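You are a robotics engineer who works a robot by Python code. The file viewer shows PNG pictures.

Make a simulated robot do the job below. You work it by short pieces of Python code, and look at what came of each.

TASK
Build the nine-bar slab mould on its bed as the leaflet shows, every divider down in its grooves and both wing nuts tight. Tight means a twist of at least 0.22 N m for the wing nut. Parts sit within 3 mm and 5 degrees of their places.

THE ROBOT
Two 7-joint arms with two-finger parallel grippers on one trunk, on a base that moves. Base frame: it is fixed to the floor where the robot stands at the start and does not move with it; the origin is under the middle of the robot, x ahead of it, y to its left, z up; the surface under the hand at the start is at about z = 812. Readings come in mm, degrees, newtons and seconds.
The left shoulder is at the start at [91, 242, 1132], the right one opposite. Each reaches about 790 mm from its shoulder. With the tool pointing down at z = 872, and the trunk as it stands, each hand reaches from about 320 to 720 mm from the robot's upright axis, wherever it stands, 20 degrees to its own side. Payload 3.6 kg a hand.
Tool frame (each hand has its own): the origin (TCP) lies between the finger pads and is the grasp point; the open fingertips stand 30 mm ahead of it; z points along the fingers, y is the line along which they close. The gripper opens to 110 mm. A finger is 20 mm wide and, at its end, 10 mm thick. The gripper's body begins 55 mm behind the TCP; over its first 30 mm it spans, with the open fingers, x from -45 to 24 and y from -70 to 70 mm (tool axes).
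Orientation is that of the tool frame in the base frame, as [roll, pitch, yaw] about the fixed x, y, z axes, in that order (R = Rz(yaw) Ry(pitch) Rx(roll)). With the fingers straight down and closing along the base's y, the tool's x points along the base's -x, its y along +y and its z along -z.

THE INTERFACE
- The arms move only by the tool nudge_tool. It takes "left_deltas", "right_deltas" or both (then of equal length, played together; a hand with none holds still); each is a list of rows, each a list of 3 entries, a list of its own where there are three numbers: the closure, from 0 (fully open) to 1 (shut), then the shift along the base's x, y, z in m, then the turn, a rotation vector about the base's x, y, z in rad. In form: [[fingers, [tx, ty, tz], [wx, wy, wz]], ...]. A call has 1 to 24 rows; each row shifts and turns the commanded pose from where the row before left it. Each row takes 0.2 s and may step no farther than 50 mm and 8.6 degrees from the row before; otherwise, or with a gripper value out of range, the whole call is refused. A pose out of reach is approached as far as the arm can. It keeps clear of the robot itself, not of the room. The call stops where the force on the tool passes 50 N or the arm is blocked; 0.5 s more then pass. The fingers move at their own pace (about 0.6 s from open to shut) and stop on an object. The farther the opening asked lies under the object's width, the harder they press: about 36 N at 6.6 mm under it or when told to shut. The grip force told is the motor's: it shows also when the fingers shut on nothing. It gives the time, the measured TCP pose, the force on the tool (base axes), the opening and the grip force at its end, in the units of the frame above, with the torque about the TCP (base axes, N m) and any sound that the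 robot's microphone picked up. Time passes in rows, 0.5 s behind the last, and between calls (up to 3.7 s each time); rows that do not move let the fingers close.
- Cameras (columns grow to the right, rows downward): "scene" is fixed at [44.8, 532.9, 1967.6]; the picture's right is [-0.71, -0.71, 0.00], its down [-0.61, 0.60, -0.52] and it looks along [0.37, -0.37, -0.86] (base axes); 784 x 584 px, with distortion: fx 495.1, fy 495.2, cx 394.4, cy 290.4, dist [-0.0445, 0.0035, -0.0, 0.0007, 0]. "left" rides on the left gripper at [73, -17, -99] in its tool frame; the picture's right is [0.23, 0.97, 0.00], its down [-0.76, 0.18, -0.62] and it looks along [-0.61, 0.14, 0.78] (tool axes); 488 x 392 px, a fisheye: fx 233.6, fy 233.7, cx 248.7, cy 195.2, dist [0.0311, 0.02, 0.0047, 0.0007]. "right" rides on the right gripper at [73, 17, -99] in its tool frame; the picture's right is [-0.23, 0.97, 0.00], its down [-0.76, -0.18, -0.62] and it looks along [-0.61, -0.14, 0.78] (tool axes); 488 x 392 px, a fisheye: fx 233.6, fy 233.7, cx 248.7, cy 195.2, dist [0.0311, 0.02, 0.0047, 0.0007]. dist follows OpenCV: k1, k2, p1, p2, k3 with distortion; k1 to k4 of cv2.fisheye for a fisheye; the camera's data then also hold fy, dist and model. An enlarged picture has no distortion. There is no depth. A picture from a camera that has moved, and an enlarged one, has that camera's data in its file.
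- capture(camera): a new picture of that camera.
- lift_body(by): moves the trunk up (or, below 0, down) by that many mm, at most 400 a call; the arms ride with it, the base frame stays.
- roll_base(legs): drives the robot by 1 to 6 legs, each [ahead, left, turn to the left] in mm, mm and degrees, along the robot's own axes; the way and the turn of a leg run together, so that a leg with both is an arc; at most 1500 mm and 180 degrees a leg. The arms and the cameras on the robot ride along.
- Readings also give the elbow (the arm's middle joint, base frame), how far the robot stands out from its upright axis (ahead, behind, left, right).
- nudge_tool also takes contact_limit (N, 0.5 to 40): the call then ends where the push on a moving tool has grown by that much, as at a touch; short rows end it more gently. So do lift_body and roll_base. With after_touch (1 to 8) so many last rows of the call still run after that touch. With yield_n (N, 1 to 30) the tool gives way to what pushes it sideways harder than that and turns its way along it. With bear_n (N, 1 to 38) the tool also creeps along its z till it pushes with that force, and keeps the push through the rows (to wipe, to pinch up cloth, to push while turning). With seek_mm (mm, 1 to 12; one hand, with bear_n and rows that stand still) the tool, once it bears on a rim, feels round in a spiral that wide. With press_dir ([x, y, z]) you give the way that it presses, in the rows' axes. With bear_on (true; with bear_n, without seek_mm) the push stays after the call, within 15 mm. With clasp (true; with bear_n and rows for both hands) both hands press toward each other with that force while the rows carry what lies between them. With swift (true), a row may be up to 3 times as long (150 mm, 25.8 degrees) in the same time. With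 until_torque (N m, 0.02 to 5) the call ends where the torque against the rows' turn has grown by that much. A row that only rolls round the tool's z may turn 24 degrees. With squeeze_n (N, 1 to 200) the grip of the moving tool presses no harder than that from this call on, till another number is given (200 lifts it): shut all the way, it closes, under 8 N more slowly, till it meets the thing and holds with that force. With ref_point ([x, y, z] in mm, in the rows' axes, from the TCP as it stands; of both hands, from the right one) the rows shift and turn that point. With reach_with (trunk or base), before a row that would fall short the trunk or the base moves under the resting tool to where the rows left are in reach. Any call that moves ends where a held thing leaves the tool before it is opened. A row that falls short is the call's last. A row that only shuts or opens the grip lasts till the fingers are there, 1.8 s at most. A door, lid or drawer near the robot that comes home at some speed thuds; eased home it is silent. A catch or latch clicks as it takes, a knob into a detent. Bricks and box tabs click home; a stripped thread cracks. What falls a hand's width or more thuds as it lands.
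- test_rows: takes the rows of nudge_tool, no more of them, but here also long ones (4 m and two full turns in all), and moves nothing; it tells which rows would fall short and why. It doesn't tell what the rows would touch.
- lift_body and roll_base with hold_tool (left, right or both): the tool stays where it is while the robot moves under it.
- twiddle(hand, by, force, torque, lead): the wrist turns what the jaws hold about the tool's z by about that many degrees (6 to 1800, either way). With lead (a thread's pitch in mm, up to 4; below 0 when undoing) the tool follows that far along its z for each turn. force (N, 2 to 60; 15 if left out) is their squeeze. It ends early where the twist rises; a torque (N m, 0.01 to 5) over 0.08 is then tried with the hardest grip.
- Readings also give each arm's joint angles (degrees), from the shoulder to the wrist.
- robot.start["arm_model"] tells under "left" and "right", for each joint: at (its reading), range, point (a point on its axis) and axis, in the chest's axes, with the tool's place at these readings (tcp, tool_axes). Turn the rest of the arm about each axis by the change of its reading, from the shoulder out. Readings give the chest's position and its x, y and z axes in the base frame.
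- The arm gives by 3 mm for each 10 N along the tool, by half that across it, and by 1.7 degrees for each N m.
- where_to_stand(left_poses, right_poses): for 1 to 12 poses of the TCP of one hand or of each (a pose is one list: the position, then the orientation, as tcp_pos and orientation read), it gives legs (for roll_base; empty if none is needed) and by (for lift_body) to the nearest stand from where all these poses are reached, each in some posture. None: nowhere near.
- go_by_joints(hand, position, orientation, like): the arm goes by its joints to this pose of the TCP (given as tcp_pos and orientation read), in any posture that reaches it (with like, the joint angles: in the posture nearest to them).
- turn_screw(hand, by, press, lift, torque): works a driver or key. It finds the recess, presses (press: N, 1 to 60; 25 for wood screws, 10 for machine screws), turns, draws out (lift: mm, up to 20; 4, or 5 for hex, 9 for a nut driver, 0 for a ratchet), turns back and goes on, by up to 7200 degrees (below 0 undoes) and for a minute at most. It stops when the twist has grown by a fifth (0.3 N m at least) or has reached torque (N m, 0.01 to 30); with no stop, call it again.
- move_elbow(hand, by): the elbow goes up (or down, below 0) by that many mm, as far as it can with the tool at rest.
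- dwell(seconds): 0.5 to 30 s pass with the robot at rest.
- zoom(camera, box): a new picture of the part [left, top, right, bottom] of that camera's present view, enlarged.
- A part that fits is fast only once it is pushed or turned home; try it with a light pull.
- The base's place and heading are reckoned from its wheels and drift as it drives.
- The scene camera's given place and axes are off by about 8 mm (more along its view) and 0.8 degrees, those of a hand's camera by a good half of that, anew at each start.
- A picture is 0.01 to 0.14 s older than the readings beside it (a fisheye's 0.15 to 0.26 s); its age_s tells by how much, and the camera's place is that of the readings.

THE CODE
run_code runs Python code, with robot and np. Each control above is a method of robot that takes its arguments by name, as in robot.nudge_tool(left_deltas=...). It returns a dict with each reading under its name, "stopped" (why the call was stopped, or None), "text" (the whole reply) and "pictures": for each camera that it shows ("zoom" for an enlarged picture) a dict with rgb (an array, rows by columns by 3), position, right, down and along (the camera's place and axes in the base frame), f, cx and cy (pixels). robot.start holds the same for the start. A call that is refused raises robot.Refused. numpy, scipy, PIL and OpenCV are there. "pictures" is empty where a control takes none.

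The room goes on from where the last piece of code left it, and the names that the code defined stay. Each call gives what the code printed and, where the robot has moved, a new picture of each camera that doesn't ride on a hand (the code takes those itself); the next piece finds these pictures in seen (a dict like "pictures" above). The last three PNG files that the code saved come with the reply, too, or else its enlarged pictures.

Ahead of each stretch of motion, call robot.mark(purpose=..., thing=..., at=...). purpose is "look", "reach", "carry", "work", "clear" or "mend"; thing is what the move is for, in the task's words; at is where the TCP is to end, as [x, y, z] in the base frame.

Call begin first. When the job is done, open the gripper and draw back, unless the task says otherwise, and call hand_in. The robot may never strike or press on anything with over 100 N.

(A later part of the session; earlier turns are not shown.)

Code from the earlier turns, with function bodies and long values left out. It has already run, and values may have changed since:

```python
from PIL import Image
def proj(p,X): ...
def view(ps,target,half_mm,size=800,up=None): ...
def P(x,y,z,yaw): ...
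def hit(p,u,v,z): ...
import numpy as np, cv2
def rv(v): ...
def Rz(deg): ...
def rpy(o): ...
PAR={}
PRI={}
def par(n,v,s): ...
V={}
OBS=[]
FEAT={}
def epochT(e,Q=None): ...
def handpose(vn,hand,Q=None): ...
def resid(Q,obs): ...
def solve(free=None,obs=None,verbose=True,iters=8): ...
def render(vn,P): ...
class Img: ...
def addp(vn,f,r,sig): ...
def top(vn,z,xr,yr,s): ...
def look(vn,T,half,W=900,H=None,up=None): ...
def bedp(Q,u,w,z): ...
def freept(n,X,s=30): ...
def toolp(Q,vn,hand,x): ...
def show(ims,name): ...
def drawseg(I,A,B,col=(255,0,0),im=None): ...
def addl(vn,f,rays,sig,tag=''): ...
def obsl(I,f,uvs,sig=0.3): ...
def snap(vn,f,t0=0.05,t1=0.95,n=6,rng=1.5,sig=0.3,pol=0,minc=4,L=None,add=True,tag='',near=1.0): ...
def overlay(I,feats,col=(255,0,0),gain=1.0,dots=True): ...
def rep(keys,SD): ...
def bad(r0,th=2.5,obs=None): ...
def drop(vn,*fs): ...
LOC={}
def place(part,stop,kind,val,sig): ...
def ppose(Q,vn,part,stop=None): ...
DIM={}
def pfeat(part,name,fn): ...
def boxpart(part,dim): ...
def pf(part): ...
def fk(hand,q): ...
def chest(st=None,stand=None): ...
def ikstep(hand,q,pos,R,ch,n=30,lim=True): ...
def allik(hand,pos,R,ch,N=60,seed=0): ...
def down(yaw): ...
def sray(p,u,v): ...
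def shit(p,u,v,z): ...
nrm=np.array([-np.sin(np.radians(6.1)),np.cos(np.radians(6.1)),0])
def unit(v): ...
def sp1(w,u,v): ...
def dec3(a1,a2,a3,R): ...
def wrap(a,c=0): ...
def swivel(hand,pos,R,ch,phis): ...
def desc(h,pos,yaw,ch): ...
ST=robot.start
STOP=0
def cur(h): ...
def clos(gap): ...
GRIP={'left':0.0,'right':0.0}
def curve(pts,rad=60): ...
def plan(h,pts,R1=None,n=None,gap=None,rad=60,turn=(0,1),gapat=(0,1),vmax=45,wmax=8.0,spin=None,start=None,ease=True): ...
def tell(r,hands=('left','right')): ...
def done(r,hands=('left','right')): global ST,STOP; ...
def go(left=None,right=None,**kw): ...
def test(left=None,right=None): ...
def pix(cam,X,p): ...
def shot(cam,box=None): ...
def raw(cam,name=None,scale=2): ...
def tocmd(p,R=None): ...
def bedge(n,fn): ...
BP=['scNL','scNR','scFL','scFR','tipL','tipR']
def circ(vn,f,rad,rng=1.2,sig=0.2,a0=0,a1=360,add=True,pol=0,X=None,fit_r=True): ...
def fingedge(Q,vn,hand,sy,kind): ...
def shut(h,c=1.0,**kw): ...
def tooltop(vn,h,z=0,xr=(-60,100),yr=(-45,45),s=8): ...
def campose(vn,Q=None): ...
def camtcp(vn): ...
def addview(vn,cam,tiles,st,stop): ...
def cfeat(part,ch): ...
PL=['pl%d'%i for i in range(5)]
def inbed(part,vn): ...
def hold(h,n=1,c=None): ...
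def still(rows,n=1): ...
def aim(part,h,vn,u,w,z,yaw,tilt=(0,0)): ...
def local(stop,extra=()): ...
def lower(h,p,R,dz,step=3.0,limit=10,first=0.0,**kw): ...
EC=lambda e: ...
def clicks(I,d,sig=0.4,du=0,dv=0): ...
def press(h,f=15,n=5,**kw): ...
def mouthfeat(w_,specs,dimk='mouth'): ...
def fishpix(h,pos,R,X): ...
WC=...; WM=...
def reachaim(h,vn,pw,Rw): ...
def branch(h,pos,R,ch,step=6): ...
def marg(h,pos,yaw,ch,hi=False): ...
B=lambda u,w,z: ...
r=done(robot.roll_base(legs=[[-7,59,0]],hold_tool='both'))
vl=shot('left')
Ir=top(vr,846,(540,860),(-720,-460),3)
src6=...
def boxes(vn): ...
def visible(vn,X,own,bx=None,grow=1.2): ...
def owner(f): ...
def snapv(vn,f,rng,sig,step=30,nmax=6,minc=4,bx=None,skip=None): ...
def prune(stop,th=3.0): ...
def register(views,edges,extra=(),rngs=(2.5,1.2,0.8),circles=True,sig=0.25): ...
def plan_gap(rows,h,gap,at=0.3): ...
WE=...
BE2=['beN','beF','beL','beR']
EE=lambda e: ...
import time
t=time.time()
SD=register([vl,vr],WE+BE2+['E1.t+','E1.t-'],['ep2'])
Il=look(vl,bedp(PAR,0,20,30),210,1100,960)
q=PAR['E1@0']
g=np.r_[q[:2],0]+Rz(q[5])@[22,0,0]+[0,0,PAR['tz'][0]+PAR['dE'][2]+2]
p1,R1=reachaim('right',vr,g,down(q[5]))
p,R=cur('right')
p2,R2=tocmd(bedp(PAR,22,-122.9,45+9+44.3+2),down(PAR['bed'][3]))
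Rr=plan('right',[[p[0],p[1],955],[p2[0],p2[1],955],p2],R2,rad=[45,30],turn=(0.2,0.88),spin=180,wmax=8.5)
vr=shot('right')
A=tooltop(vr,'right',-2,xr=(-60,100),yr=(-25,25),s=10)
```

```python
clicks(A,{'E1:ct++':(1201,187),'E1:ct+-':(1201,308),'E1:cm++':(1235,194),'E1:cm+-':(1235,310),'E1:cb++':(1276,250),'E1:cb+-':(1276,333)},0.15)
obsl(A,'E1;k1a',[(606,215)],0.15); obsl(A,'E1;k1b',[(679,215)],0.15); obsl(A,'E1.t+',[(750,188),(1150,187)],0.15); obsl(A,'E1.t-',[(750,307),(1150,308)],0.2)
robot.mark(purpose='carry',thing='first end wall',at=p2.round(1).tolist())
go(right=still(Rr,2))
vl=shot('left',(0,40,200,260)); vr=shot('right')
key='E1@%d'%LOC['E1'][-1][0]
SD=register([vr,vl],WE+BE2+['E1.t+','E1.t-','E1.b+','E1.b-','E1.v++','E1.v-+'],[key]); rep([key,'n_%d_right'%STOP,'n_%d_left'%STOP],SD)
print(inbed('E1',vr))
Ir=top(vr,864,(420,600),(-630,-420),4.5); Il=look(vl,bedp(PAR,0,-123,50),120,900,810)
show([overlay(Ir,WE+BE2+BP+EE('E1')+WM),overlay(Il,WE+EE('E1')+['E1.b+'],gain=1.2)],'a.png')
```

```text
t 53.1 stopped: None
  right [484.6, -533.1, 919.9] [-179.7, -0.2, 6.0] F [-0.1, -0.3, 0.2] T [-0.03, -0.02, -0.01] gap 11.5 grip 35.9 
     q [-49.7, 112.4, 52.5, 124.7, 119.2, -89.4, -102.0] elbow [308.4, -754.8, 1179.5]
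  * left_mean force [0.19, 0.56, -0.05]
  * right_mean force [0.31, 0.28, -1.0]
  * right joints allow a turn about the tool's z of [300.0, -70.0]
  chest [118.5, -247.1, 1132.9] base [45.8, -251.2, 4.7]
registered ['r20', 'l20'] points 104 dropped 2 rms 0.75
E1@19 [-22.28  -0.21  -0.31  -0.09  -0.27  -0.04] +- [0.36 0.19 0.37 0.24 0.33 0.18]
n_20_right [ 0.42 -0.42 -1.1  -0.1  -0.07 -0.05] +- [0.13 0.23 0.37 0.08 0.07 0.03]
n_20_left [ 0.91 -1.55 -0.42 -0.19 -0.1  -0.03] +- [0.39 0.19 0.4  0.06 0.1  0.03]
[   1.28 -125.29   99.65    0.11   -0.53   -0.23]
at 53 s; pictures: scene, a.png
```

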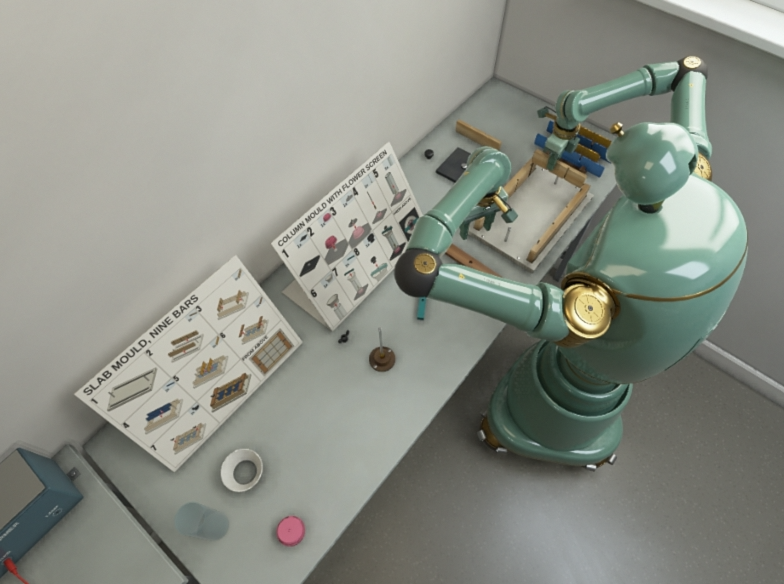

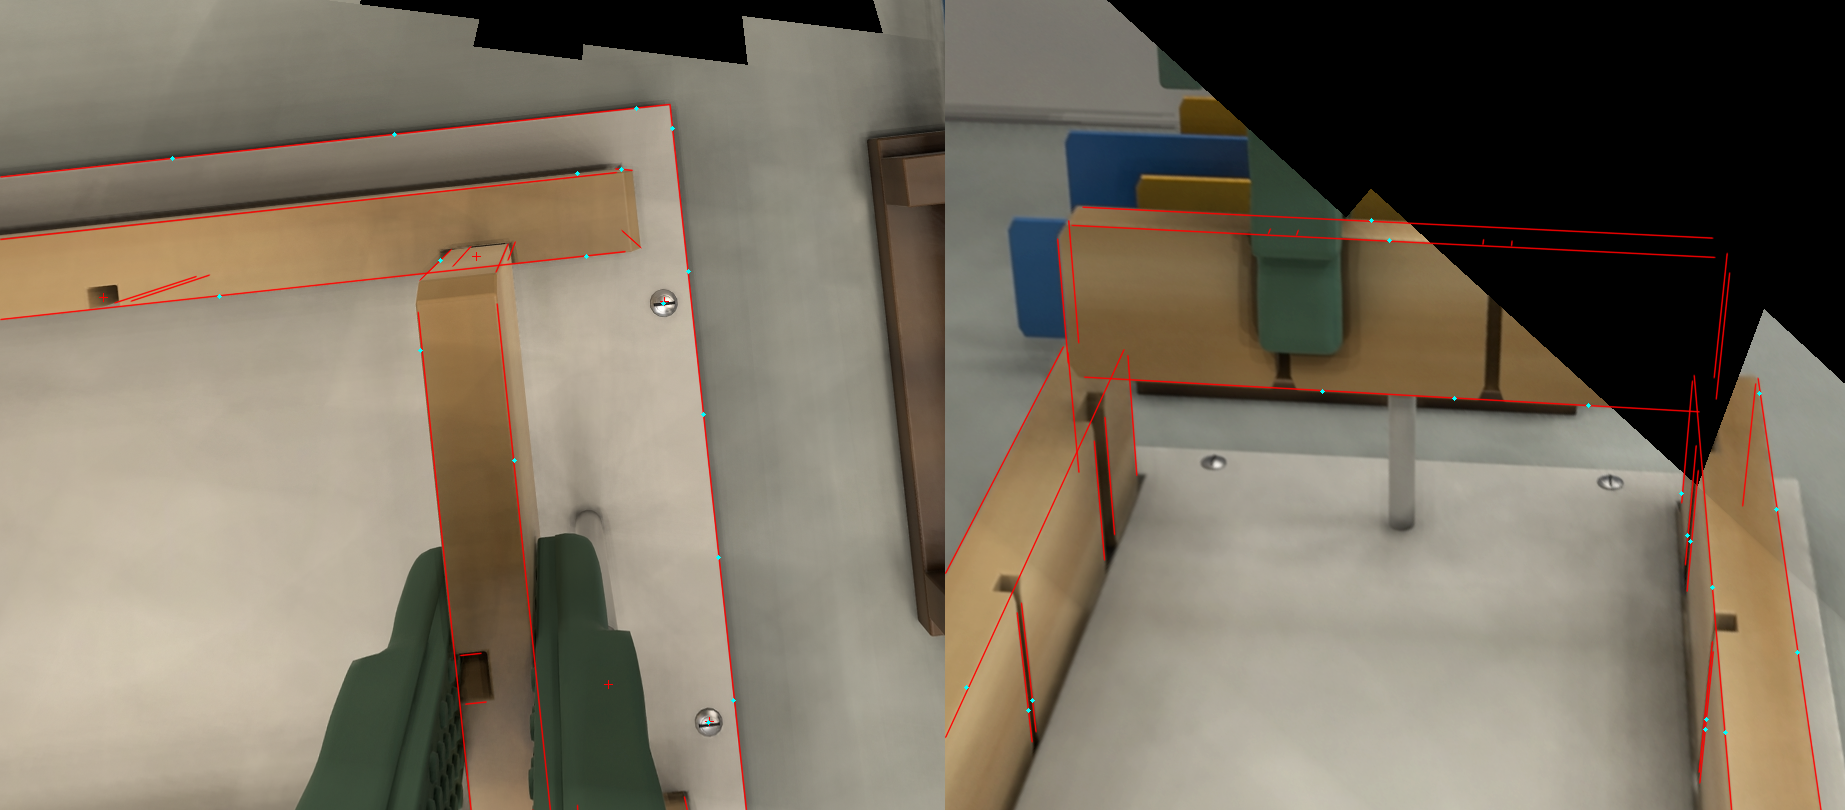

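```python
def local(stop,extra=(),since=None):
    s0=stop
    for k in extra:
        if '@' in k and dict((l[2],l[1]) for l in LOC[k.split('@')[0]])[k] in('left','right'): s0=min(s0,int(k.split('@')[1]))
    fr=[k for k in PAR if k.startswith('n_') and s0<=int(k.split('_')[1])<=stop]+list(extra)
    return solve(fr,[o for o in OBS if s0<=V[o['v']]['stop']<=stop],verbose=False)
obsl(Ir,'E1;k1b',[(472,653)],0.2)
SD,r0=solve(); bad(r0,2.5)
rep([key,'W1@16','W2@9','dE','c_right','c_left','ep2','tz','bed','fing'],SD); print(inbed('E1',vr))
```

```text
iters 4 n 960 rms 0.55
  off: r5 bcFR [-0.03 -0.8 ]
  off: r20 W2.t- [ 0.86 -0.08 -0.09  0.49]
  off: l20 W2.t+ [ 0.39  0.79 -0.23]
E1@19 [-22.1   -0.11  -0.47  -0.22  -0.14   0.06] +- [0.26 0.15 0.88 0.16 0.17 0.13]
W1@16 [-89.7   -1.09  44.83   0.23  -0.04 -89.98] +- [0.13 0.24 0.38 0.19 0.13 0.03]
W2@9 [90.04 -0.21 45.23 -0.1   0.07 90.01] +- [0.13 0.2  0.2  0.22 0.09 0.04]
dE [85.47  5.84 44.36 27.48  1.9 ] +- [0.17 0.04 0.18 0.21 1.  ]
c_right [-3.39 -0.41 -7.79  0.13 -0.02 -0.1 ] +- [0.23 0.55 0.68 0.09 0.08 0.06]
c_left [ 2.57  1.88  6.39 -0.18 -0.32 -0.14] +- [0.19 0.54 0.67 0.08 0.07 0.06]
ep2 [-1.09 -1.45  0.03  0.05] +- [0.96 0.91 0.12 0.28]
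tz [801.22] +- [0.97]
bed [ 446.64 -412.59  818.52    6.19] +- [0.77 0.72 0.95 0.09]
fing [ 0.89  9.95 29.66] +- [0.1  0.06 0.8 ]
[   1.56 -125.43   99.6     0.03   -0.34   -0.12]
at 53 s; pictures: none, as the robot has not moved
```

```python
def insert(part,h,vn,u,w,yaw,seat,limit=12,step=4.5,over=7,pressn=15,name=''):
    z=inbed(part,vn)[2]; p,R=aim(part,h,vn,u,w,z,yaw); z0=cur(h)[0][2]
    robot.mark(purpose='carry',thing=name,at=(p-[0,0,z-seat]).round(1).tolist())
    lower(h,p,R,z-seat+over,step=step,limit=limit,first=1.5)
    zt=z-(z0-cur(h)[0][2]); print('top now about',round(zt,1),'seat',seat)
    if zt<seat+2.5 and pressn:
        robot.mark(purpose='work',thing=name+', pressed home',at=cur(h)[0].tolist()); press(h,pressn,4,yield_n=3)
insert('E1','right',vr,0.17,-123.55,0.3,44.4,name='first end wall')
vl=shot('left',(0,40,200,260)); vr=shot('right')
SD=register([vr,vl],WE+BE2+['E1.t+','E1.t-','E1.b+'],rngs=(1.5,0.8)); print(inbed('E1',vr))
Ir=top(vr,864,(420,600),(-630,-420),4.5); Il=look(vl,bedp(PAR,0,-123,30),120,900,810)
show([overlay(Ir,['E1.t+','E1.t-']+WM,dots=False),overlay(Il,['E1.t+','E1.b+'],gain=1.2,dots=False)],'a.png')
```

```text
t 56.9 stopped: stopped in row 15 (right hand): the force on the tool changed by as much as was asked; the commanded pose now lies on the row's line, as far along as the tool got
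  right [483.1, -531.5, 864.3] [-179.9, 0.3, 6.9] F [-0.9, 0.5, 1.6] T [0.02, -0.12, 0.0] gap 11.5 grip 35.9 
     q [-49.6, 118.8, 39.2, 122.8, 108.8, -73.1, -106.1] elbow [335.2, -739.1, 1191.3]
  * right joints allow a turn about the tool's z of [290.0, -70.0]
  * stopped in row 15 (right hand) the force on the tool changed by as much as was asked; the commanded pose now lies on the row's line, as far along as the tool got
  chest [118.8, -247.9, 1133.8] base [45.8, -251.1, 4.7]
  went down 55.6
top now about 44.0 seat 44.4
t 57.8 stopped: None
  right [482.7, -531.4, 864.2] [180.0, 0.2, 6.9] F [-1.4, -0.7, 15.2] T [0.0, -0.08, 0.0] gap 11.5 grip 36.0 
     q [-49.7, 118.9, 39.2, 122.7, 108.7, -72.9, -106.1] elbow [335.2, -739.1, 1191.3]
  * left_mean force [0.02, -0.18, -0.09]
  * right_mean force [-0.08, -1.67, 11.13]
  * right joints allow a turn about the tool's z of [290.0, -70.0]
  chest [117.0, -245.8, 1134.8] base [45.8, -251.2, 4.7]
  sank 0.1
registered ['r22', 'l22'] points 80 dropped 3 rms 0.85
[  -0.14 -123.02   45.75   -0.39    0.03    0.73]
at 58 s; pictures: scene, a.png
```

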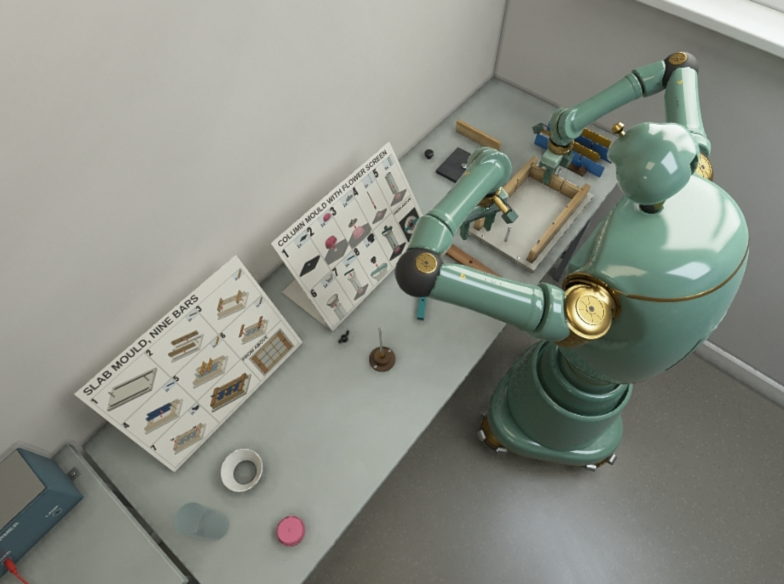

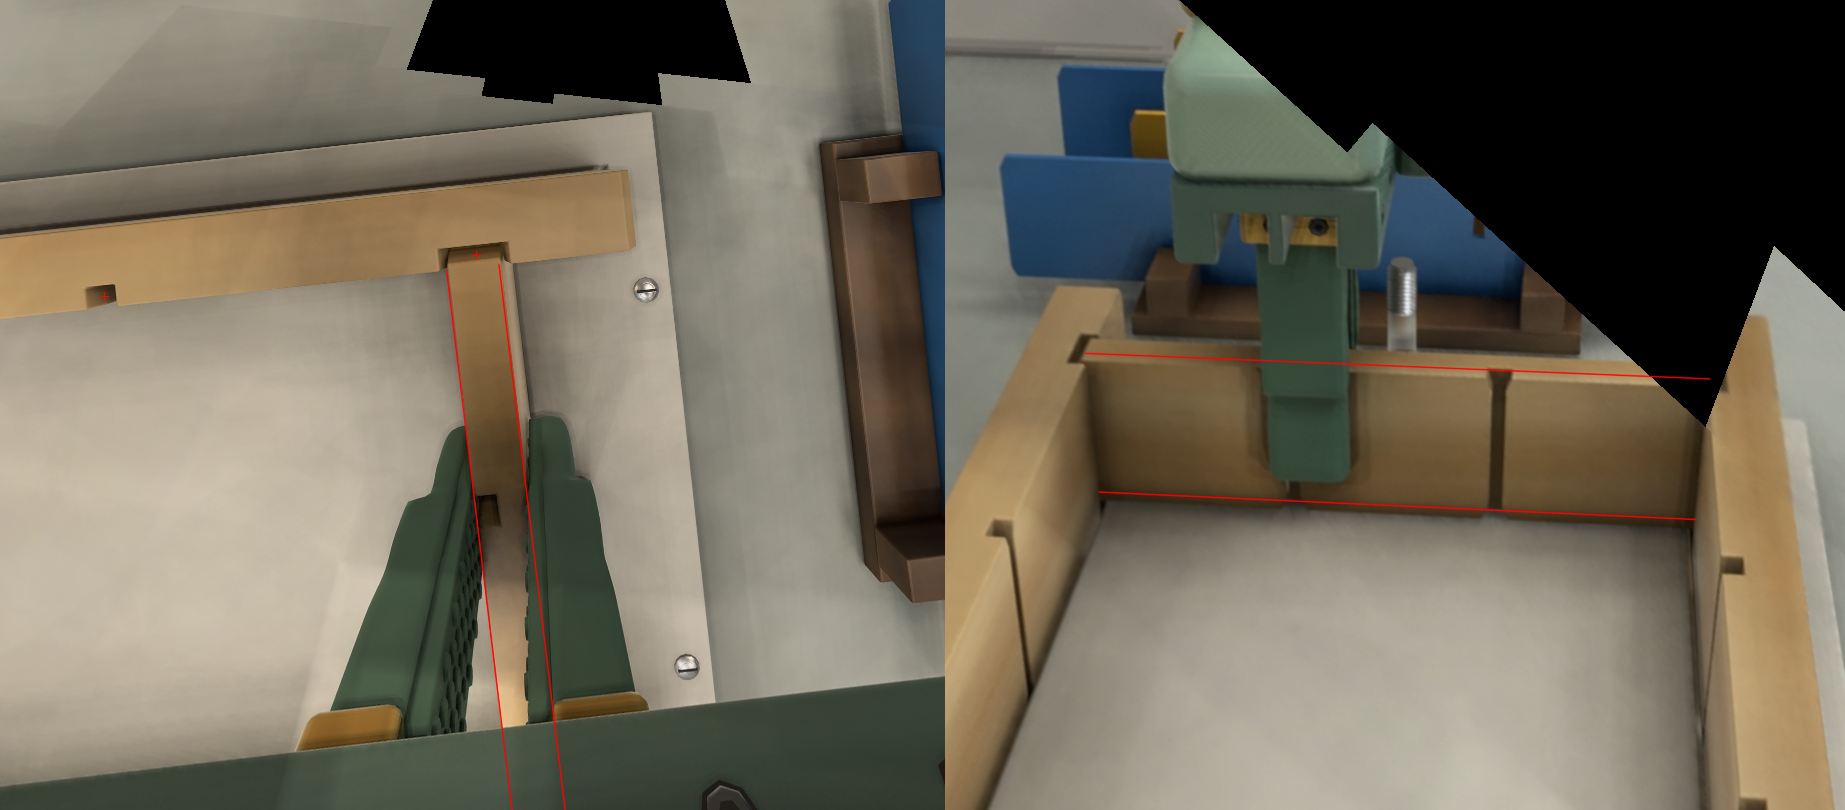

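```python
drop('l22','E1.b+','E1.t+','E1.t-')
ch=chest(ST)
def world(h,q):
    p,R,pts,_=fk(h,q); return ch[0]+ch[1]@p, ch[1]@R, ch[0]+pts@ch[1].T
def pick(h,pos,yaw,phi,hi):
    s=[a for a in swivel(h,np.array(pos,float),down(yaw),ch,[phi]) if a[1][5]<0 and (a[1][1]>90 and a[1][0]<60)==hi and a[3]>-5]
    return s[0][1] if s else None
def sim(qa,qb,pr=False):
    A,B_=world('right',qa)[0],world('right',qb)[0]; dev=0; zmin=1e9; wmin=1e9; we=1e9; tilt=0
    for t in np.linspace(0,1,21):
        p,R,pts=world('right',qa+(qb-qa)*t); e=unit(B_-A); s=np.clip((p-A)@e,0,np.linalg.norm(B_-A)); dev=max(dev,np.linalg.norm(p-A-e*s))
        tip=p+R[:,2]*30; zmin=min(zmin,tip[2]); wmin=min(wmin,min(nrm@p,nrm@pts[5])); we=min(we,nrm@pts[3]); tilt=max(tilt,np.degrees(np.arccos(-R[2,2])))
        if pr: print(round(t,2),p.round(),pts[5].round(),pts[3].round(),round(np.degrees(np.arccos(-R[2,2]))))
    return np.round([dev,zmin,wmin,we,tilt])
for za in(960,1000):
  for pa in(66,78):
    qa=pick('right',[483,-531,za],6.9,pa,True)
    for tgt,yaw in(([738,-541,960],186),([738,-541,960],6),([600,-560,1000],276),([520,-560,1000],330)):
        for pb in(72,96):
            qb=pick('right',tgt,yaw,pb,False)
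            if qa is not None and qb is not None: print(za,pa,tgt,yaw,pb,qa[:3].round(),qb.round(),sim(qa,qb))
```

```text
code61:13: RuntimeWarning: invalid value encountered in arccos
  tip=p+R[:,2]*30; zmin=min(zmin,tip[2]); wmin=min(wmin,min(nrm@p,nrm@pts[5])); we=min(we,nrm@pts[3]); tilt=max(tilt,np.degrees(np.arccos(-R[2,2])))
960 66 [738, -541, 960] 186 72 [-29. 120.  34.] [ 110.   27. -110.   38.  140. -104.   40.] [ 200.  770. -830. -811.   32.]
960 66 [738, -541, 960] 186 96 [-29. 120.  34.] [ 101.   28.  -84.   38.  123. -115.   46.] [ 219.  798. -843. -811.   24.]
960 66 [738, -541, 960] 6 72 [-29. 120.  34.] [ 110.   27. -110.   38.  140. -103. -140.] [ 200.  771. -830. -811.   32.]
960 66 [738, -541, 960] 6 96 [-29. 120.  34.] [ 101.   28.  -84.   38.  123. -115. -134.] [ 219.  798. -843. -811.   24.]
960 66 [600, -560, 1000] 276 72 [-29. 120.  34.] [ 133.   54. -124.   93.  138.  -98.  -29.] [ 119.  887. -747. -811.   24.]
960 66 [600, -560, 1000] 276 96 [-29. 120.  34.] [ 104.   58.  -82.   93.  135. -123.  -13.] [ 137.  910. -751. -811.   14.]
960 66 [520, -560, 1000] 330 72 [-29. 120.  34.] [ 149.   63. -137.  114.  136.  -95.  -76.] [  98.  909. -717. -812.   22.]
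960 66 [520, -560, 1000] 330 96 [-29. 120.  34.] [ 103.   70.  -80.  114.  138. -124.  -58.] [ 108.  930. -712. -812.   10.]
960 78 [738, -541, 960] 186 72 [-46. 112.  55.] [ 110.   27. -110.   38.  140. -104.   40.] [ 203.  760. -830. -811.   35.]
960 78 [738, -541, 960] 186 96 [-46. 112.  55.] [ 101.   28.  -84.   38.  123. -115.   46.] [ 226.  784. -847. -811.   26.]
960 78 [738, -541, 960] 6 72 [-46. 112.  55.] [ 110.   27. -110.   38.  140. -103. -140.] [ 203.  760. -830. -811.   35.]
960 78 [738, -541, 960] 6 96 [-46. 112.  55.] [ 101.   28.  -84.   38.  123. -115. -134.] [ 226.  784. -847. -811.   26.]
960 78 [600, -560, 1000] 276 72 [-46. 112.  55.] [ 133.   54. -124.   93.  138.  -98.  -29.] [ 114.  885. -737. -811.   24.]
960 78 [600, -560, 1000] 276 96 [-46. 112.  55.] [ 104.   58.  -82.   93.  135. -123.  -13.] [ 137.  907. -747. -811.   14.]
960 78 [520, -560, 1000] 330 72 [-46. 112.  55.] [ 149.   63. -137.  114.  136.  -95.  -76.] [  91.  910. -703. -811.   21.]
960 78 [520, -560, 1000] 330 96 [-46. 112.  55.] [ 103.   70.  -80.  114.  138. -124.  -58.] [ 106.  930. -705. -811.    9.]
1000 66 [738, -541, 960] 186 72 [-22. 121.  33.] [ 110.   27. -110.   38.  140. -104.   40.] [ 198.  791. -836. -811.   34.]
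1000 66 [738, -541, 960] 186 96 [-22. 121.  33.] [ 101.   28.  -84.   38.  123. -115.   46.] [ 215.  817. -848. -811.   25.]
1000 66 [738, -541, 960] 6 72 [-22. 121.  33.] [ 110.   27. -110.   38.  140. -103. -140.] [ 197.  791. -835. -811.   34.]
1000 66 [738, -541, 960] 6 96 [-22. 121.  33.] [ 101.   28.  -84.   38.  123. -115. -134.] [ 214.  817. -848. -811.   25.]
1000 66 [600, -560, 1000] 276 72 [-22. 121.  33.] [ 133.   54. -124.   93.  138.  -98.  -29.] [ 118.  904. -752. -812.   26.]
1000 66 [600, -560, 1000] 276 96 [-22. 121.  33.] [ 104.   58.  -82.   93.  135. -123.  -13.] [ 135.  924. -756. -811.   15.]
1000 66 [520, -560, 1000] 330 72 [-22. 121.  33.] [ 149.   63. -137.  114.  136.  -95.  -76.] [  94.  925. -722. -812.   24.]
1000 66 [520, -560, 1000] 330 96 [-22. 121.  33.] [ 103.   70.  -80.  114.  138. -124.  -58.] [ 105.  945. -716. -811.   11.]
1000 78 [738, -541, 960] 186 72 [-37. 113.  53.] [ 110.   27. -110.   38.  140. -104.   40.] [ 200.  782. -833. -811.   36.]
1000 78 [738, -541, 960] 186 96 [-37. 113.  53.] [ 101.   28.  -84.   38.  123. -115.   46.] [ 220.  804. -850. -811.   27.]
1000 78 [738, -541, 960] 6 72 [-37. 113.  53.] [ 110.   27. -110.   38.  140. -103. -140.] [ 200.  782. -833. -811.   36.]
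1000 78 [738, -541, 960] 6 96 [-37. 113.  53.] [ 101.   28.  -84.   38.  123. -115. -134.] [ 220.  804. -850. -811.   27.]
1000 78 [600, -560, 1000] 276 72 [-37. 113.  53.] [ 133.   54. -124.   93.  138.  -98.  -29.] [ 112.  903. -741. -811.   25.]
1000 78 [600, -560, 1000] 276 96 [-37. 113.  53.] [ 104.   58.  -82.   93.  135. -123.  -13.] [ 134.  922. -750. -811.   15.]
1000 78 [520, -560, 1000] 330 72 [-37. 113.  53.] [ 149.   63. -137.  114.  136.  -95.  -76.] [  86.  927. -708. -812.   22.]
1000 78 [520, -560, 1000] 330 96 [-37. 113.  53.] [ 103.   70.  -80.  114.  138. -124.  -58.] [ 102.  945. -708. -811.   10.]
at 58 s; pictures: none, as the robot has not moved
```

```python
robot.mark(purpose='clear',thing='first end wall',at=[495,-538,1000])
p,R=cur('right'); GRIP['right']=clos(26)
Rr=hold('right',2)+plan('right',[[p[0],p[1],940],[495,-538,1004]],down(6.4),rad=30)
go(right=Rr)
place('E1',STOP,'bed',[0.1,-123.4,44.4,0,0,0.3],[0.6,0.8,0.3,0.7,.2,.4])
ch=chest(ST); qa=np.array(ST['right_joint angles'])
for tgt in([560,-550,1000],[590,-548,1000]):
    for pb in(90,96,102):
        qb=pick('right',tgt,6.4,pb,False); print(tgt,pb,qb.round(),sim(qa,qb))
```

```text
t 60.0 stopped: None
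  right [494.5, -537.4, 999.4] [-180.0, 0.2, 6.4] F [0.2, -0.2, -0.6] T [-0.02, 0.0, -0.01] gap 26.3 grip 0.2 
     q [-28.8, 117.7, 41.3, 121.0, 134.7, -92.7, -106.8] elbow [295.9, -743.2, 1243.1]
  * right joints allow a turn about the tool's z of [310.0, -70.0]
  chest [117.5, -247.0, 1134.9] base [45.8, -251.1, 4.7]
[560, -550, 1000] 90 [ 113.   63.  -94.  105.  136. -116. -101.] [ 122.  928. -737. -813.   15.]
[560, -550, 1000] 96 [ 103.   63.  -81.  105.  136. -124.  -97.] [ 125.  932. -736. -813.   13.]
[560, -550, 1000] 102 [  93.   62.  -69.  105.  138. -132.  -91.] [ 127.  935. -735. -813.   11.]
[590, -548, 1000] 90 [ 112.   59.  -93.   97.  135. -116. -105.] [ 130.  919. -751. -813.   17.]
[590, -548, 1000] 96 [ 103.   58.  -82.   97.  135. -124. -100.] [ 134.  923. -751. -813.   15.]
[590, -548, 1000] 102 [  95.   57.  -71.   97.  136. -131.  -95.] [ 137.  926. -751. -813.   13.]
at 60 s; pictures: scene
```

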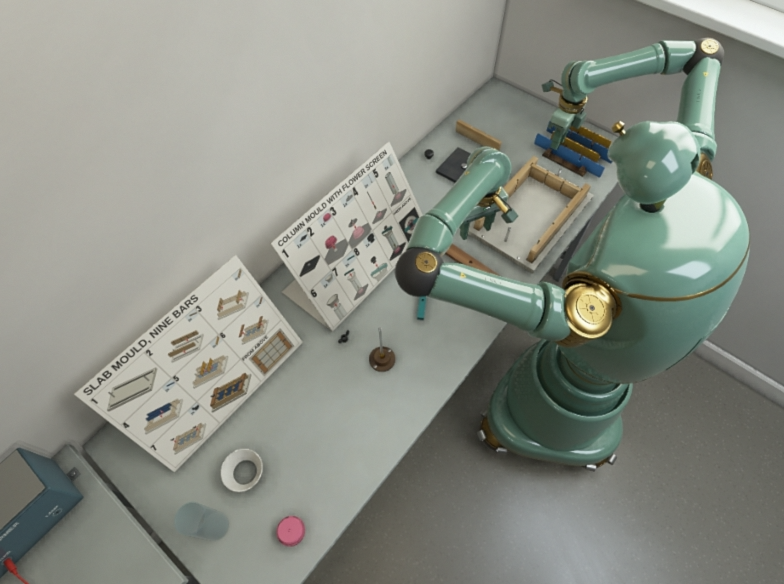

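```python
vr23=shot('right'); PRI['n_%d_right'%STOP]=(np.zeros(6),np.array([2.5,2.5,2.5,.4,.4,.4]))
tgt=[590,-548,1000]; qb=pick('right',tgt,6.4,96,False)
robot.mark(purpose='reach',thing='second end wall',at=tgt)
try:
    done(robot.go_by_joints(hand='right',position=tgt,orientation=[180,0,6.4],like=qb.round(1).tolist()),['right'])
except robot.Refused as e: print('refused',e)
```

```text
t 64.1 stopped: None
  right [589.3, -548.4, 998.9] [-179.8, -0.1, 6.7] F [-0.8, 0.0, -0.2] T [0.01, 0.0, 0.01] gap 26.3 grip 0.1 
     q [101.6, 58.2, -80.0, 96.8, 135.0, -124.5, -99.8] elbow [361.7, -718.4, 1138.5]
  chest [116.8, -247.8, 1136.7] base [45.8, -251.2, 4.7]
at 64 s; pictures: scene, 1152_zoom.png, 1153_zoom.png, 1154_zoom.png
```

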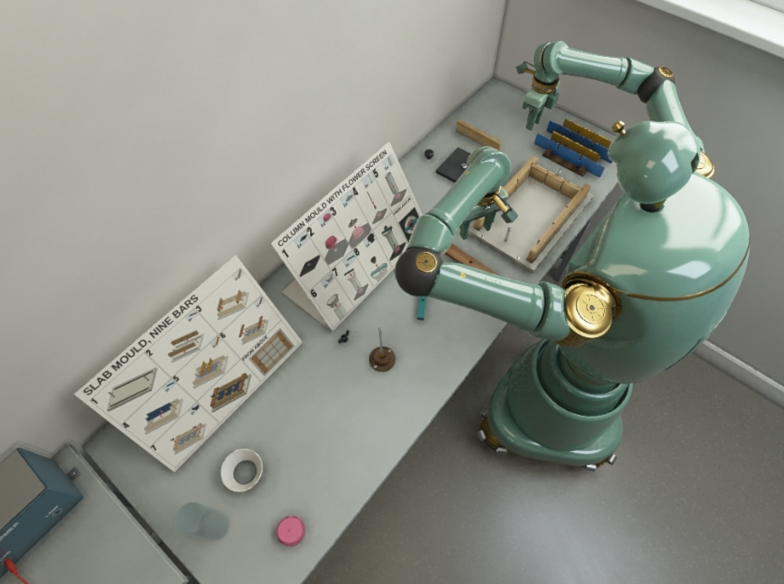

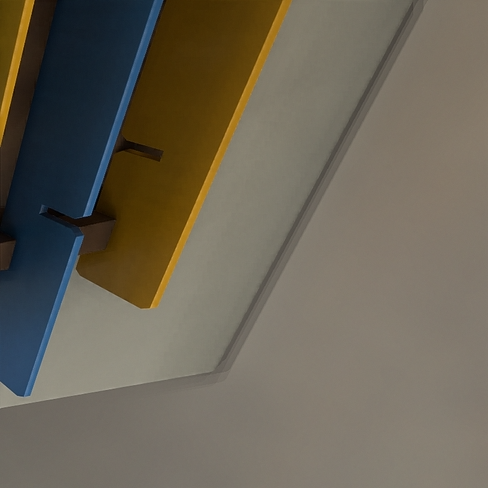

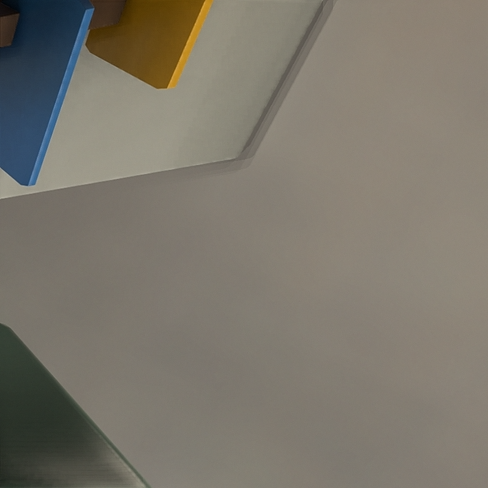

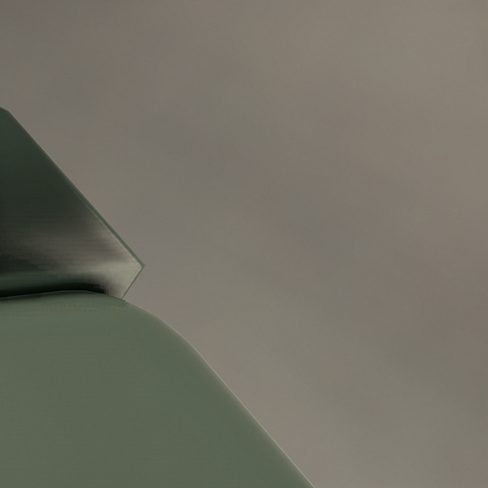

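```python
q=PAR['E2@0']; g=np.r_[q[:2],0]+Rz(q[5])@[26,0,0]+[0,0,PAR['tz'][0]+PAR['dE'][2]+2]
p1,R1=tocmd(g+[0,0,50],down(q[5]-180))
Rr=still(plan('right',[p1+[0,0,45],p1],R1,rad=45,vmax=38),2)
t=test(right=plan('right',[p1+[0,0,45],p1-[0,0,50]],R1,rad=45,vmax=38))
if t:
    robot.mark(purpose='reach',thing='second end wall',at=p1.round(1).tolist())
    go(right=Rr); vr=shot('right')
    Ir=top(vr,846,(600,880),(-660,-340),3.2); Image.fromarray(overlay(Ir,EC('E2')+['E2.m0','E2.m1']+PL)).save('a.png')
```

```text
test: every row is in reach
t 66.0 stopped: None
  right [741.2, -540.5, 899.1] [179.5, 0.1, 5.9] F [0.0, 0.6, 1.0] T [0.0, 0.01, 0.01] gap 26.3 grip 0.0 
     q [92.1, 25.6, -72.5, 34.9, 109.7, -110.7, -137.7] elbow [453.2, -572.9, 1096.2]
  * left_mean force [0.04, 0.09, -0.19]
  * right_mean force [0.08, 0.14, -0.22]
  * right joints allow a turn about the tool's z of [320.0, -30.0]
  chest [117.3, -247.7, 1136.6] base [45.8, -251.2, 4.7]
at 66 s; pictures: scene, a.png
```

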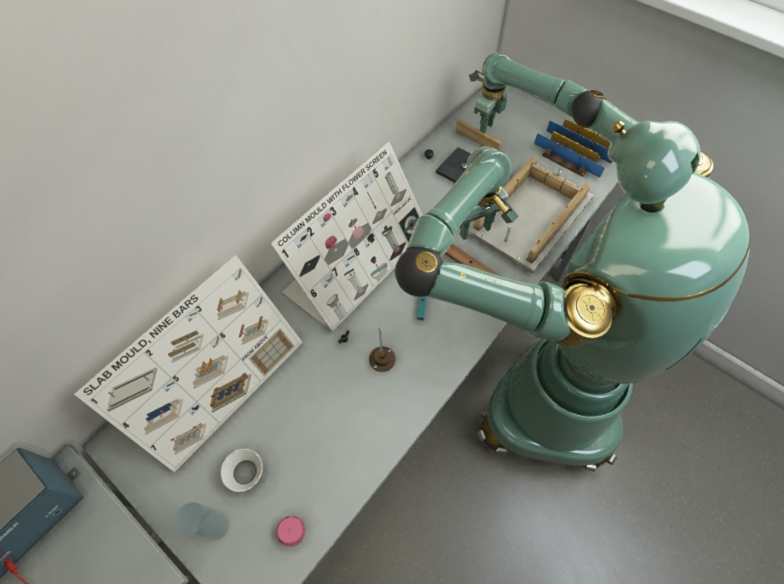

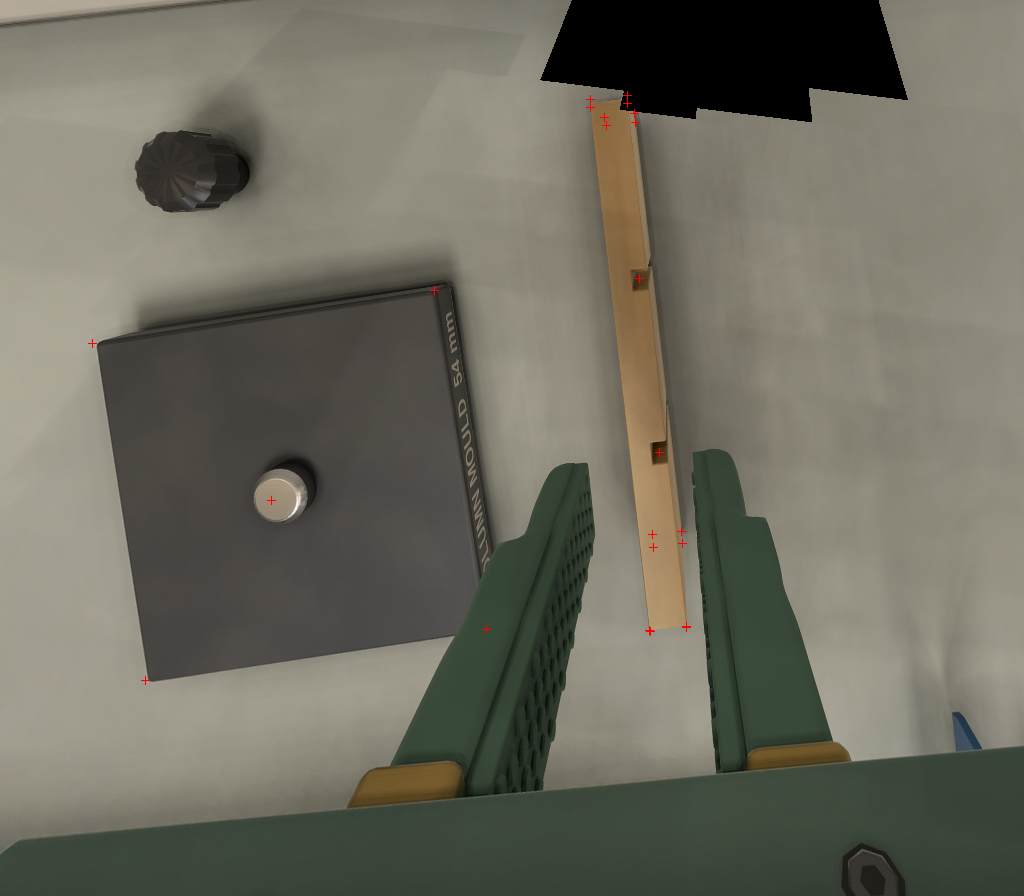

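```python
clicks(Ir,{'E2.m0':(640,279),'E2.m1':(659,452),'E2:ct+-':(650,630),'E2:ct++':(686,626),'pl0':(97,344),'pl1':(433,291),'pl3':(149,681),'pl4':(279,497)},0.4)
snapv(vr,'E2.t-',1,0.25); snapv(vr,'E2.t+',0.8,0.3)
SD,r0=solve(); bad(r0,2.5); rep(['n_%d_right'%STOP,'E2@0','c_right'],SD)
q=PAR['E2@0']; g=np.r_[q[:2],0]+Rz(q[5])@[26,0,0]+[0,0,PAR['tz'][0]+PAR['dE'][2]+2]
p1,R1=reachaim('right',vr,g,down(q[5]-180))
robot.mark(purpose='reach',thing='second end wall',at=p1.round(1).tolist())
go(right=still(plan('right',[p1+[0,0,25],p1],R1,rad=20,vmax=20),1)+hold('right',1,1.0))
place('E2',STOP,'right',[26,0,-2,0,0,180],[3,0.5,2.5,0.4,0.5,0.4]); key='E2@%d'%STOP
p,R=cur('right')
p2,R2=tocmd(bedp(PAR,-26,122.3,45+8+44.3+2),down(PAR['bed'][3]+0.3))
Rr=still(plan('right',[[p[0],p[1],950],[p2[0],p2[1],950],p2],R2,rad=[55,30]),2); print(len(Rr))
if 9<ST['right_finger_gap']<13 and test(right=Rr):
    robot.mark(purpose='carry',thing='second end wall',at=p2.round(1).tolist())
    go(right=Rr)
    vl=shot('left',(0,0,200,260)); vr=shot('right')
    A=tooltop(vr,'right',-2,xr=(-60,100),yr=(-25,25),s=10); Il=look(vl,bedp(PAR,0,123,60),120,1600,1100)
    Image.fromarray(np.vstack([overlay(A,EE('E2')),overlay(Il,WE+EC('E2')+['E2.b-']+BP,gain=1.2)])).save('a.png')
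```

```text
iters 4 n 1059 rms 0.57
  off: r5 bcFR [-0.04 -0.79]
  off: r20 W2.t- [ 0.82 -0.1  -0.11  0.47]
  off: l20 W2.t+ [ 0.37  0.79 -0.21]
  off: r22 W2.t- [0.8  0.82]
n_25_right [ 0.36  0.03  0.71  0.12  0.01 -0.07] +- [0.7  0.63 0.63 0.15 0.17 0.11]
E2@0 [ 765.17 -539.46   -0.     -0.      0.    186.36] +- [0.97 0.95 0.01 0.01 0.01 0.14]
c_right [-3.34 -0.41 -7.77  0.13 -0.04 -0.11] +- [0.21 0.54 0.68 0.08 0.07 0.06]
t 67.8 stopped: None
  right [739.6, -540.4, 847.2] [-179.9, -0.2, 6.4] F [0.4, -0.3, 0.5] T [0.01, -0.04, 0.06] gap 11.5 grip 35.9 
     q [88.0, 24.6, -74.8, 32.1, 107.2, -101.9, -143.7] elbow [453.6, -566.7, 1071.7]
  * left_mean force [-0.16, -0.42, -0.18]
  * right_mean force [-0.29, -0.09, -0.24]
  * right joints allow a turn about the tool's z of [320.0, -30.0]
  chest [116.9, -247.0, 1135.8] base [45.8, -251.1, 4.7]
16
test: every row is in reach
t 71.2 stopped: None
  right [409.3, -292.8, 916.5] [-179.8, 0.3, 6.9] F [-0.5, -0.7, 0.0] T [-0.02, 0.03, 0.01] gap 11.5 grip 35.9 
     q [98.5, 27.0, -92.1, 127.3, 120.5, -107.7, -47.5] elbow [455.5, -581.2, 1113.1]
  * left_mean force [0.14, -0.01, 0.03]
  * right_mean force [0.25, 0.05, -0.73]
  * right joints allow a turn about the tool's z of [280.0, -160.0]
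  chest [117.7, -247.6, 1134.9] base [45.8, -251.2, 4.7]
at 71 s; pictures: scene, a.png
```

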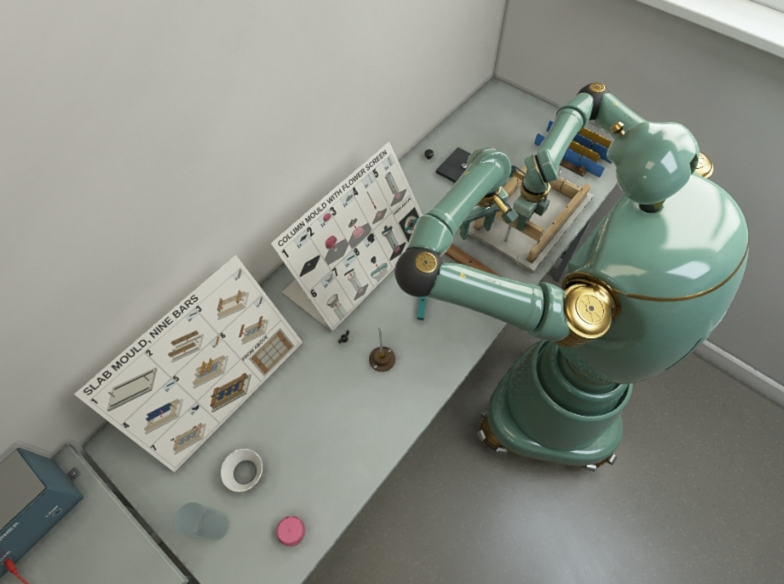

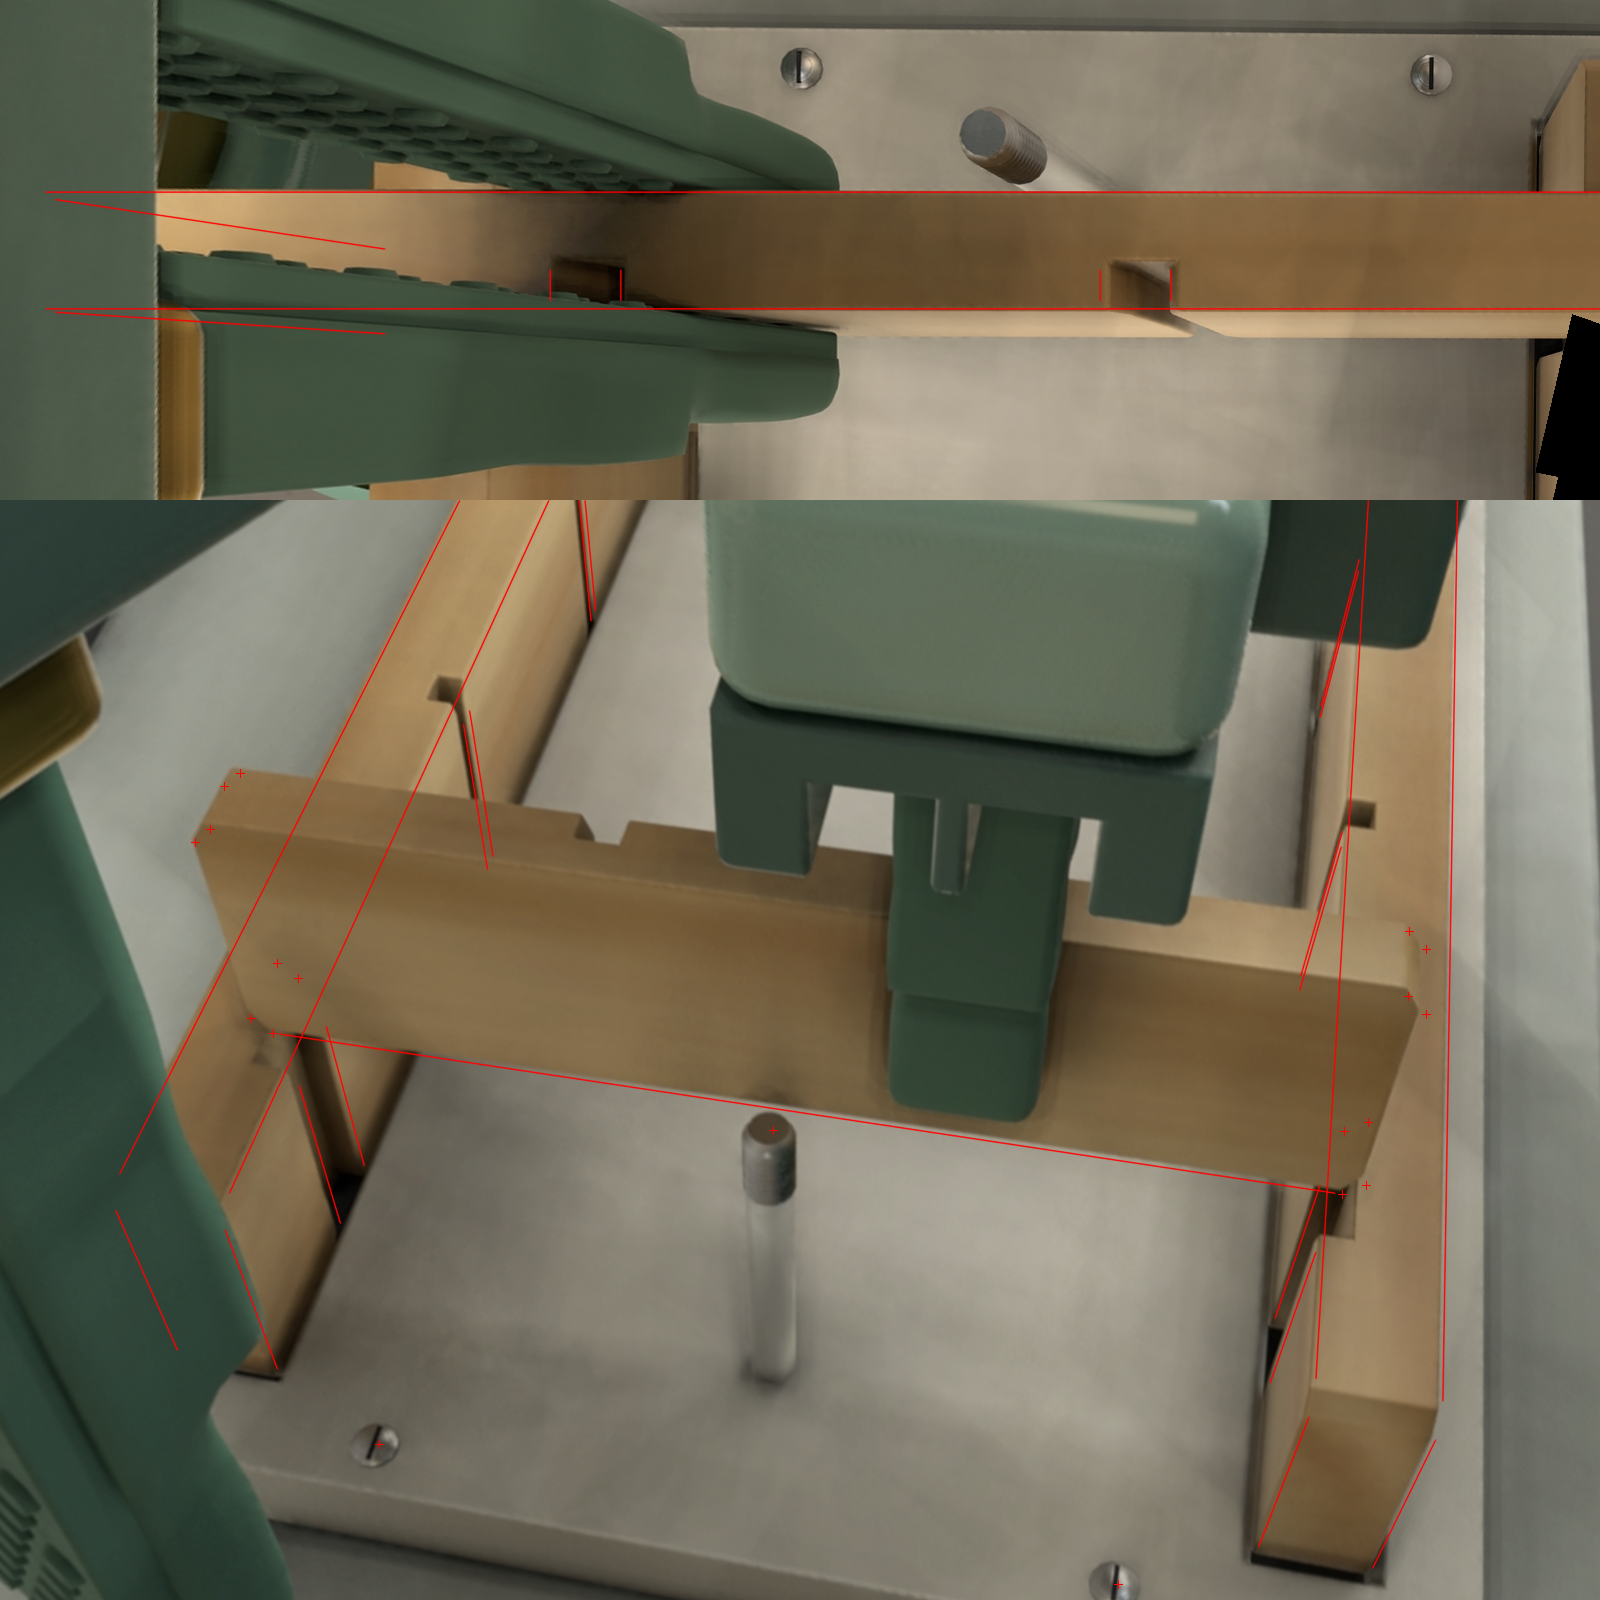

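```python
obsl(A,'E2;k0a',[(1180,285)],0.15); obsl(A,'E2;k0b',[(1107,285)],0.15); obsl(A,'E2;k1a',[(627,275)],0.15); obsl(A,'E2;k1b',[(552,275)],0.2)
clicks(A,{'scNL':(801,68),'scFL':(1431,75),'tipL':(984,132)},0.25)
clicks(Il,{'E2:ct-+':(232,768),'E2:ct--':(203,825),'E2:cm--':(193,840),'E2:ct++':(1403,924),'E2:ct+-':(1405,989),'E2:cm+-':(1419,1009),'E2:cb+-':(1362,1180),'E2:cb--':(249,1014),'tipL':(770,1128),'scFL':(374,1445),'scNL':(1114,1584),'W1.m1':(1362,814),'W2.m2':(446,689)},0.35,dv=500)
local(STOP,[key])
SD=register([vr,vl],WE+BE2+['E2.t+','E2.t-','E2.b-','E2.b+','E1.t+'],[key],rngs=(1.2,0.8),circles=False); rep([key,'n_%d_right'%STOP,'n_%d_left'%STOP],SD); print(inbed('E2',vr))
SD,r0=solve(); print(inbed('E2',vr)); rep(['W1@16','W2@9'],SD)
```

```text
registered ['r27', 'l27'] points 108 dropped 0 rms 0.58
E2@26 [ 26.96  -0.1   -1.5    0.05  -0.21 179.88] +- [0.12 0.11 0.23 0.18 0.17 0.16]
n_27_right [-0.81 -0.4   0.39  0.03 -0.02 -0.04] +- [0.15 0.12 0.14 0.05 0.08 0.03]
n_27_left [-0.85 -0.11 -0.25 -0.1  -0.07 -0.  ] +- [0.44 0.39 0.5  0.12 0.09 0.06]
[   0.89  121.82   96.89   -0.18   -0.48 -179.45]
iters 4 n 1167 rms 0.57
[   0.91  121.83   96.95   -0.17   -0.48 -179.45]
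W1@16 [-89.76  -0.93  45.     0.29  -0.01 -90.01] +- [0.11 0.17 0.26 0.15 0.09 0.03]
W2@9 [90.13 -0.15 45.23 -0.07  0.08 90.  ] +- [0.12 0.15 0.18 0.16 0.08 0.03]
at 71 s; pictures: none, as the robot has not moved
```

```python
insert('E2','right',vr,0.18,122.35,180.27,44.4,name='second end wall')
vl=shot('left',(0,0,200,260)); Il=look(vl,bedp(PAR,0,123,30),120,1100,800); 
# dividers in the rack, from the earlier pictures
par('dB',[121.5,1.5,44,39.5,22,2],[3,.3,3,1,3,1]); par('dY',[85,1.5,44,27.4,22,2],[3,.3,3,1,3,1]); par('chD',[3],[1])
for d_,k in(('B1','dB'),('B2','dB'),('Y1','dY'),('Y2','dY')): boxpart(d_,k); cfeat(d_,'chD')
for d_,xy in(('B1',(502,-684)),('Y1',(506,-724)),('B2',(510,-764)),('Y2',(515,-804))): place(d_,0,'table',[xy[0],xy[1],6,0,0,186.2],[8,8,3,1.5,.05,1.5])
DC=[f for f in FEAT if f[:2] in('B1','B2','Y1','Y2') and ':c' in f and f[4] in 'tm']
Ia=look('r23',[510,-740,835],170,1100,800)
show([overlay(Il,['E2.t-','E2.b-'],gain=1.2,dots=False),overlay(Ia,DC)],'a.png')
Ib=look('r1',[510,-740,835],150,1000,800); Ic=look('s10',[510,-740,835],150,1000,800)
show([overlay(Ib,DC),overlay(Ic,DC)],'b.png')
```

```text
t 74.7 stopped: stopped in row 14 (right hand): the force on the tool changed by as much as was asked; the commanded pose now lies on the row's line, as far along as the tool got
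  right [408.2, -293.0, 864.5] [-180.0, -0.4, 6.4] F [0.3, 0.7, 1.4] T [0.04, 0.06, -0.01] gap 11.5 grip 36.1 
     q [91.1, 26.9, -95.5, 126.1, 109.6, -105.7, -48.4] elbow [448.2, -579.9, 1073.4]
  * right joints allow a turn about the tool's z of [230.0, -130.0]
  * stopped in row 14 (right hand) the force on the tool changed by as much as was asked; the commanded pose now lies on the row's line, as far along as the tool got
  chest [117.5, -247.5, 1134.8] base [45.8, -251.1, 4.7]
  went down 52.0
top now about 45.0 seat 44.4
t 75.7 stopped: None
  right [408.1, -293.0, 864.5] [-179.8, -0.3, 6.4] F [0.7, 0.9, 15.5] T [-0.04, 0.11, -0.02] gap 11.5 grip 35.5 
     q [91.0, 26.9, -95.5, 126.0, 109.5, -105.7, -48.5] elbow [448.2, -579.9, 1073.4]
  * left_mean force [-0.12, 0.17, -0.16]
  * right_mean force [1.17, 0.32, 11.43]
  * right joints allow a turn about the tool's z of [230.0, -130.0]
  chest [116.6, -246.5, 1134.6] base [45.8, -251.2, 4.7]
  sank 0.0
at 76 s; pictures: scene, b.png
```

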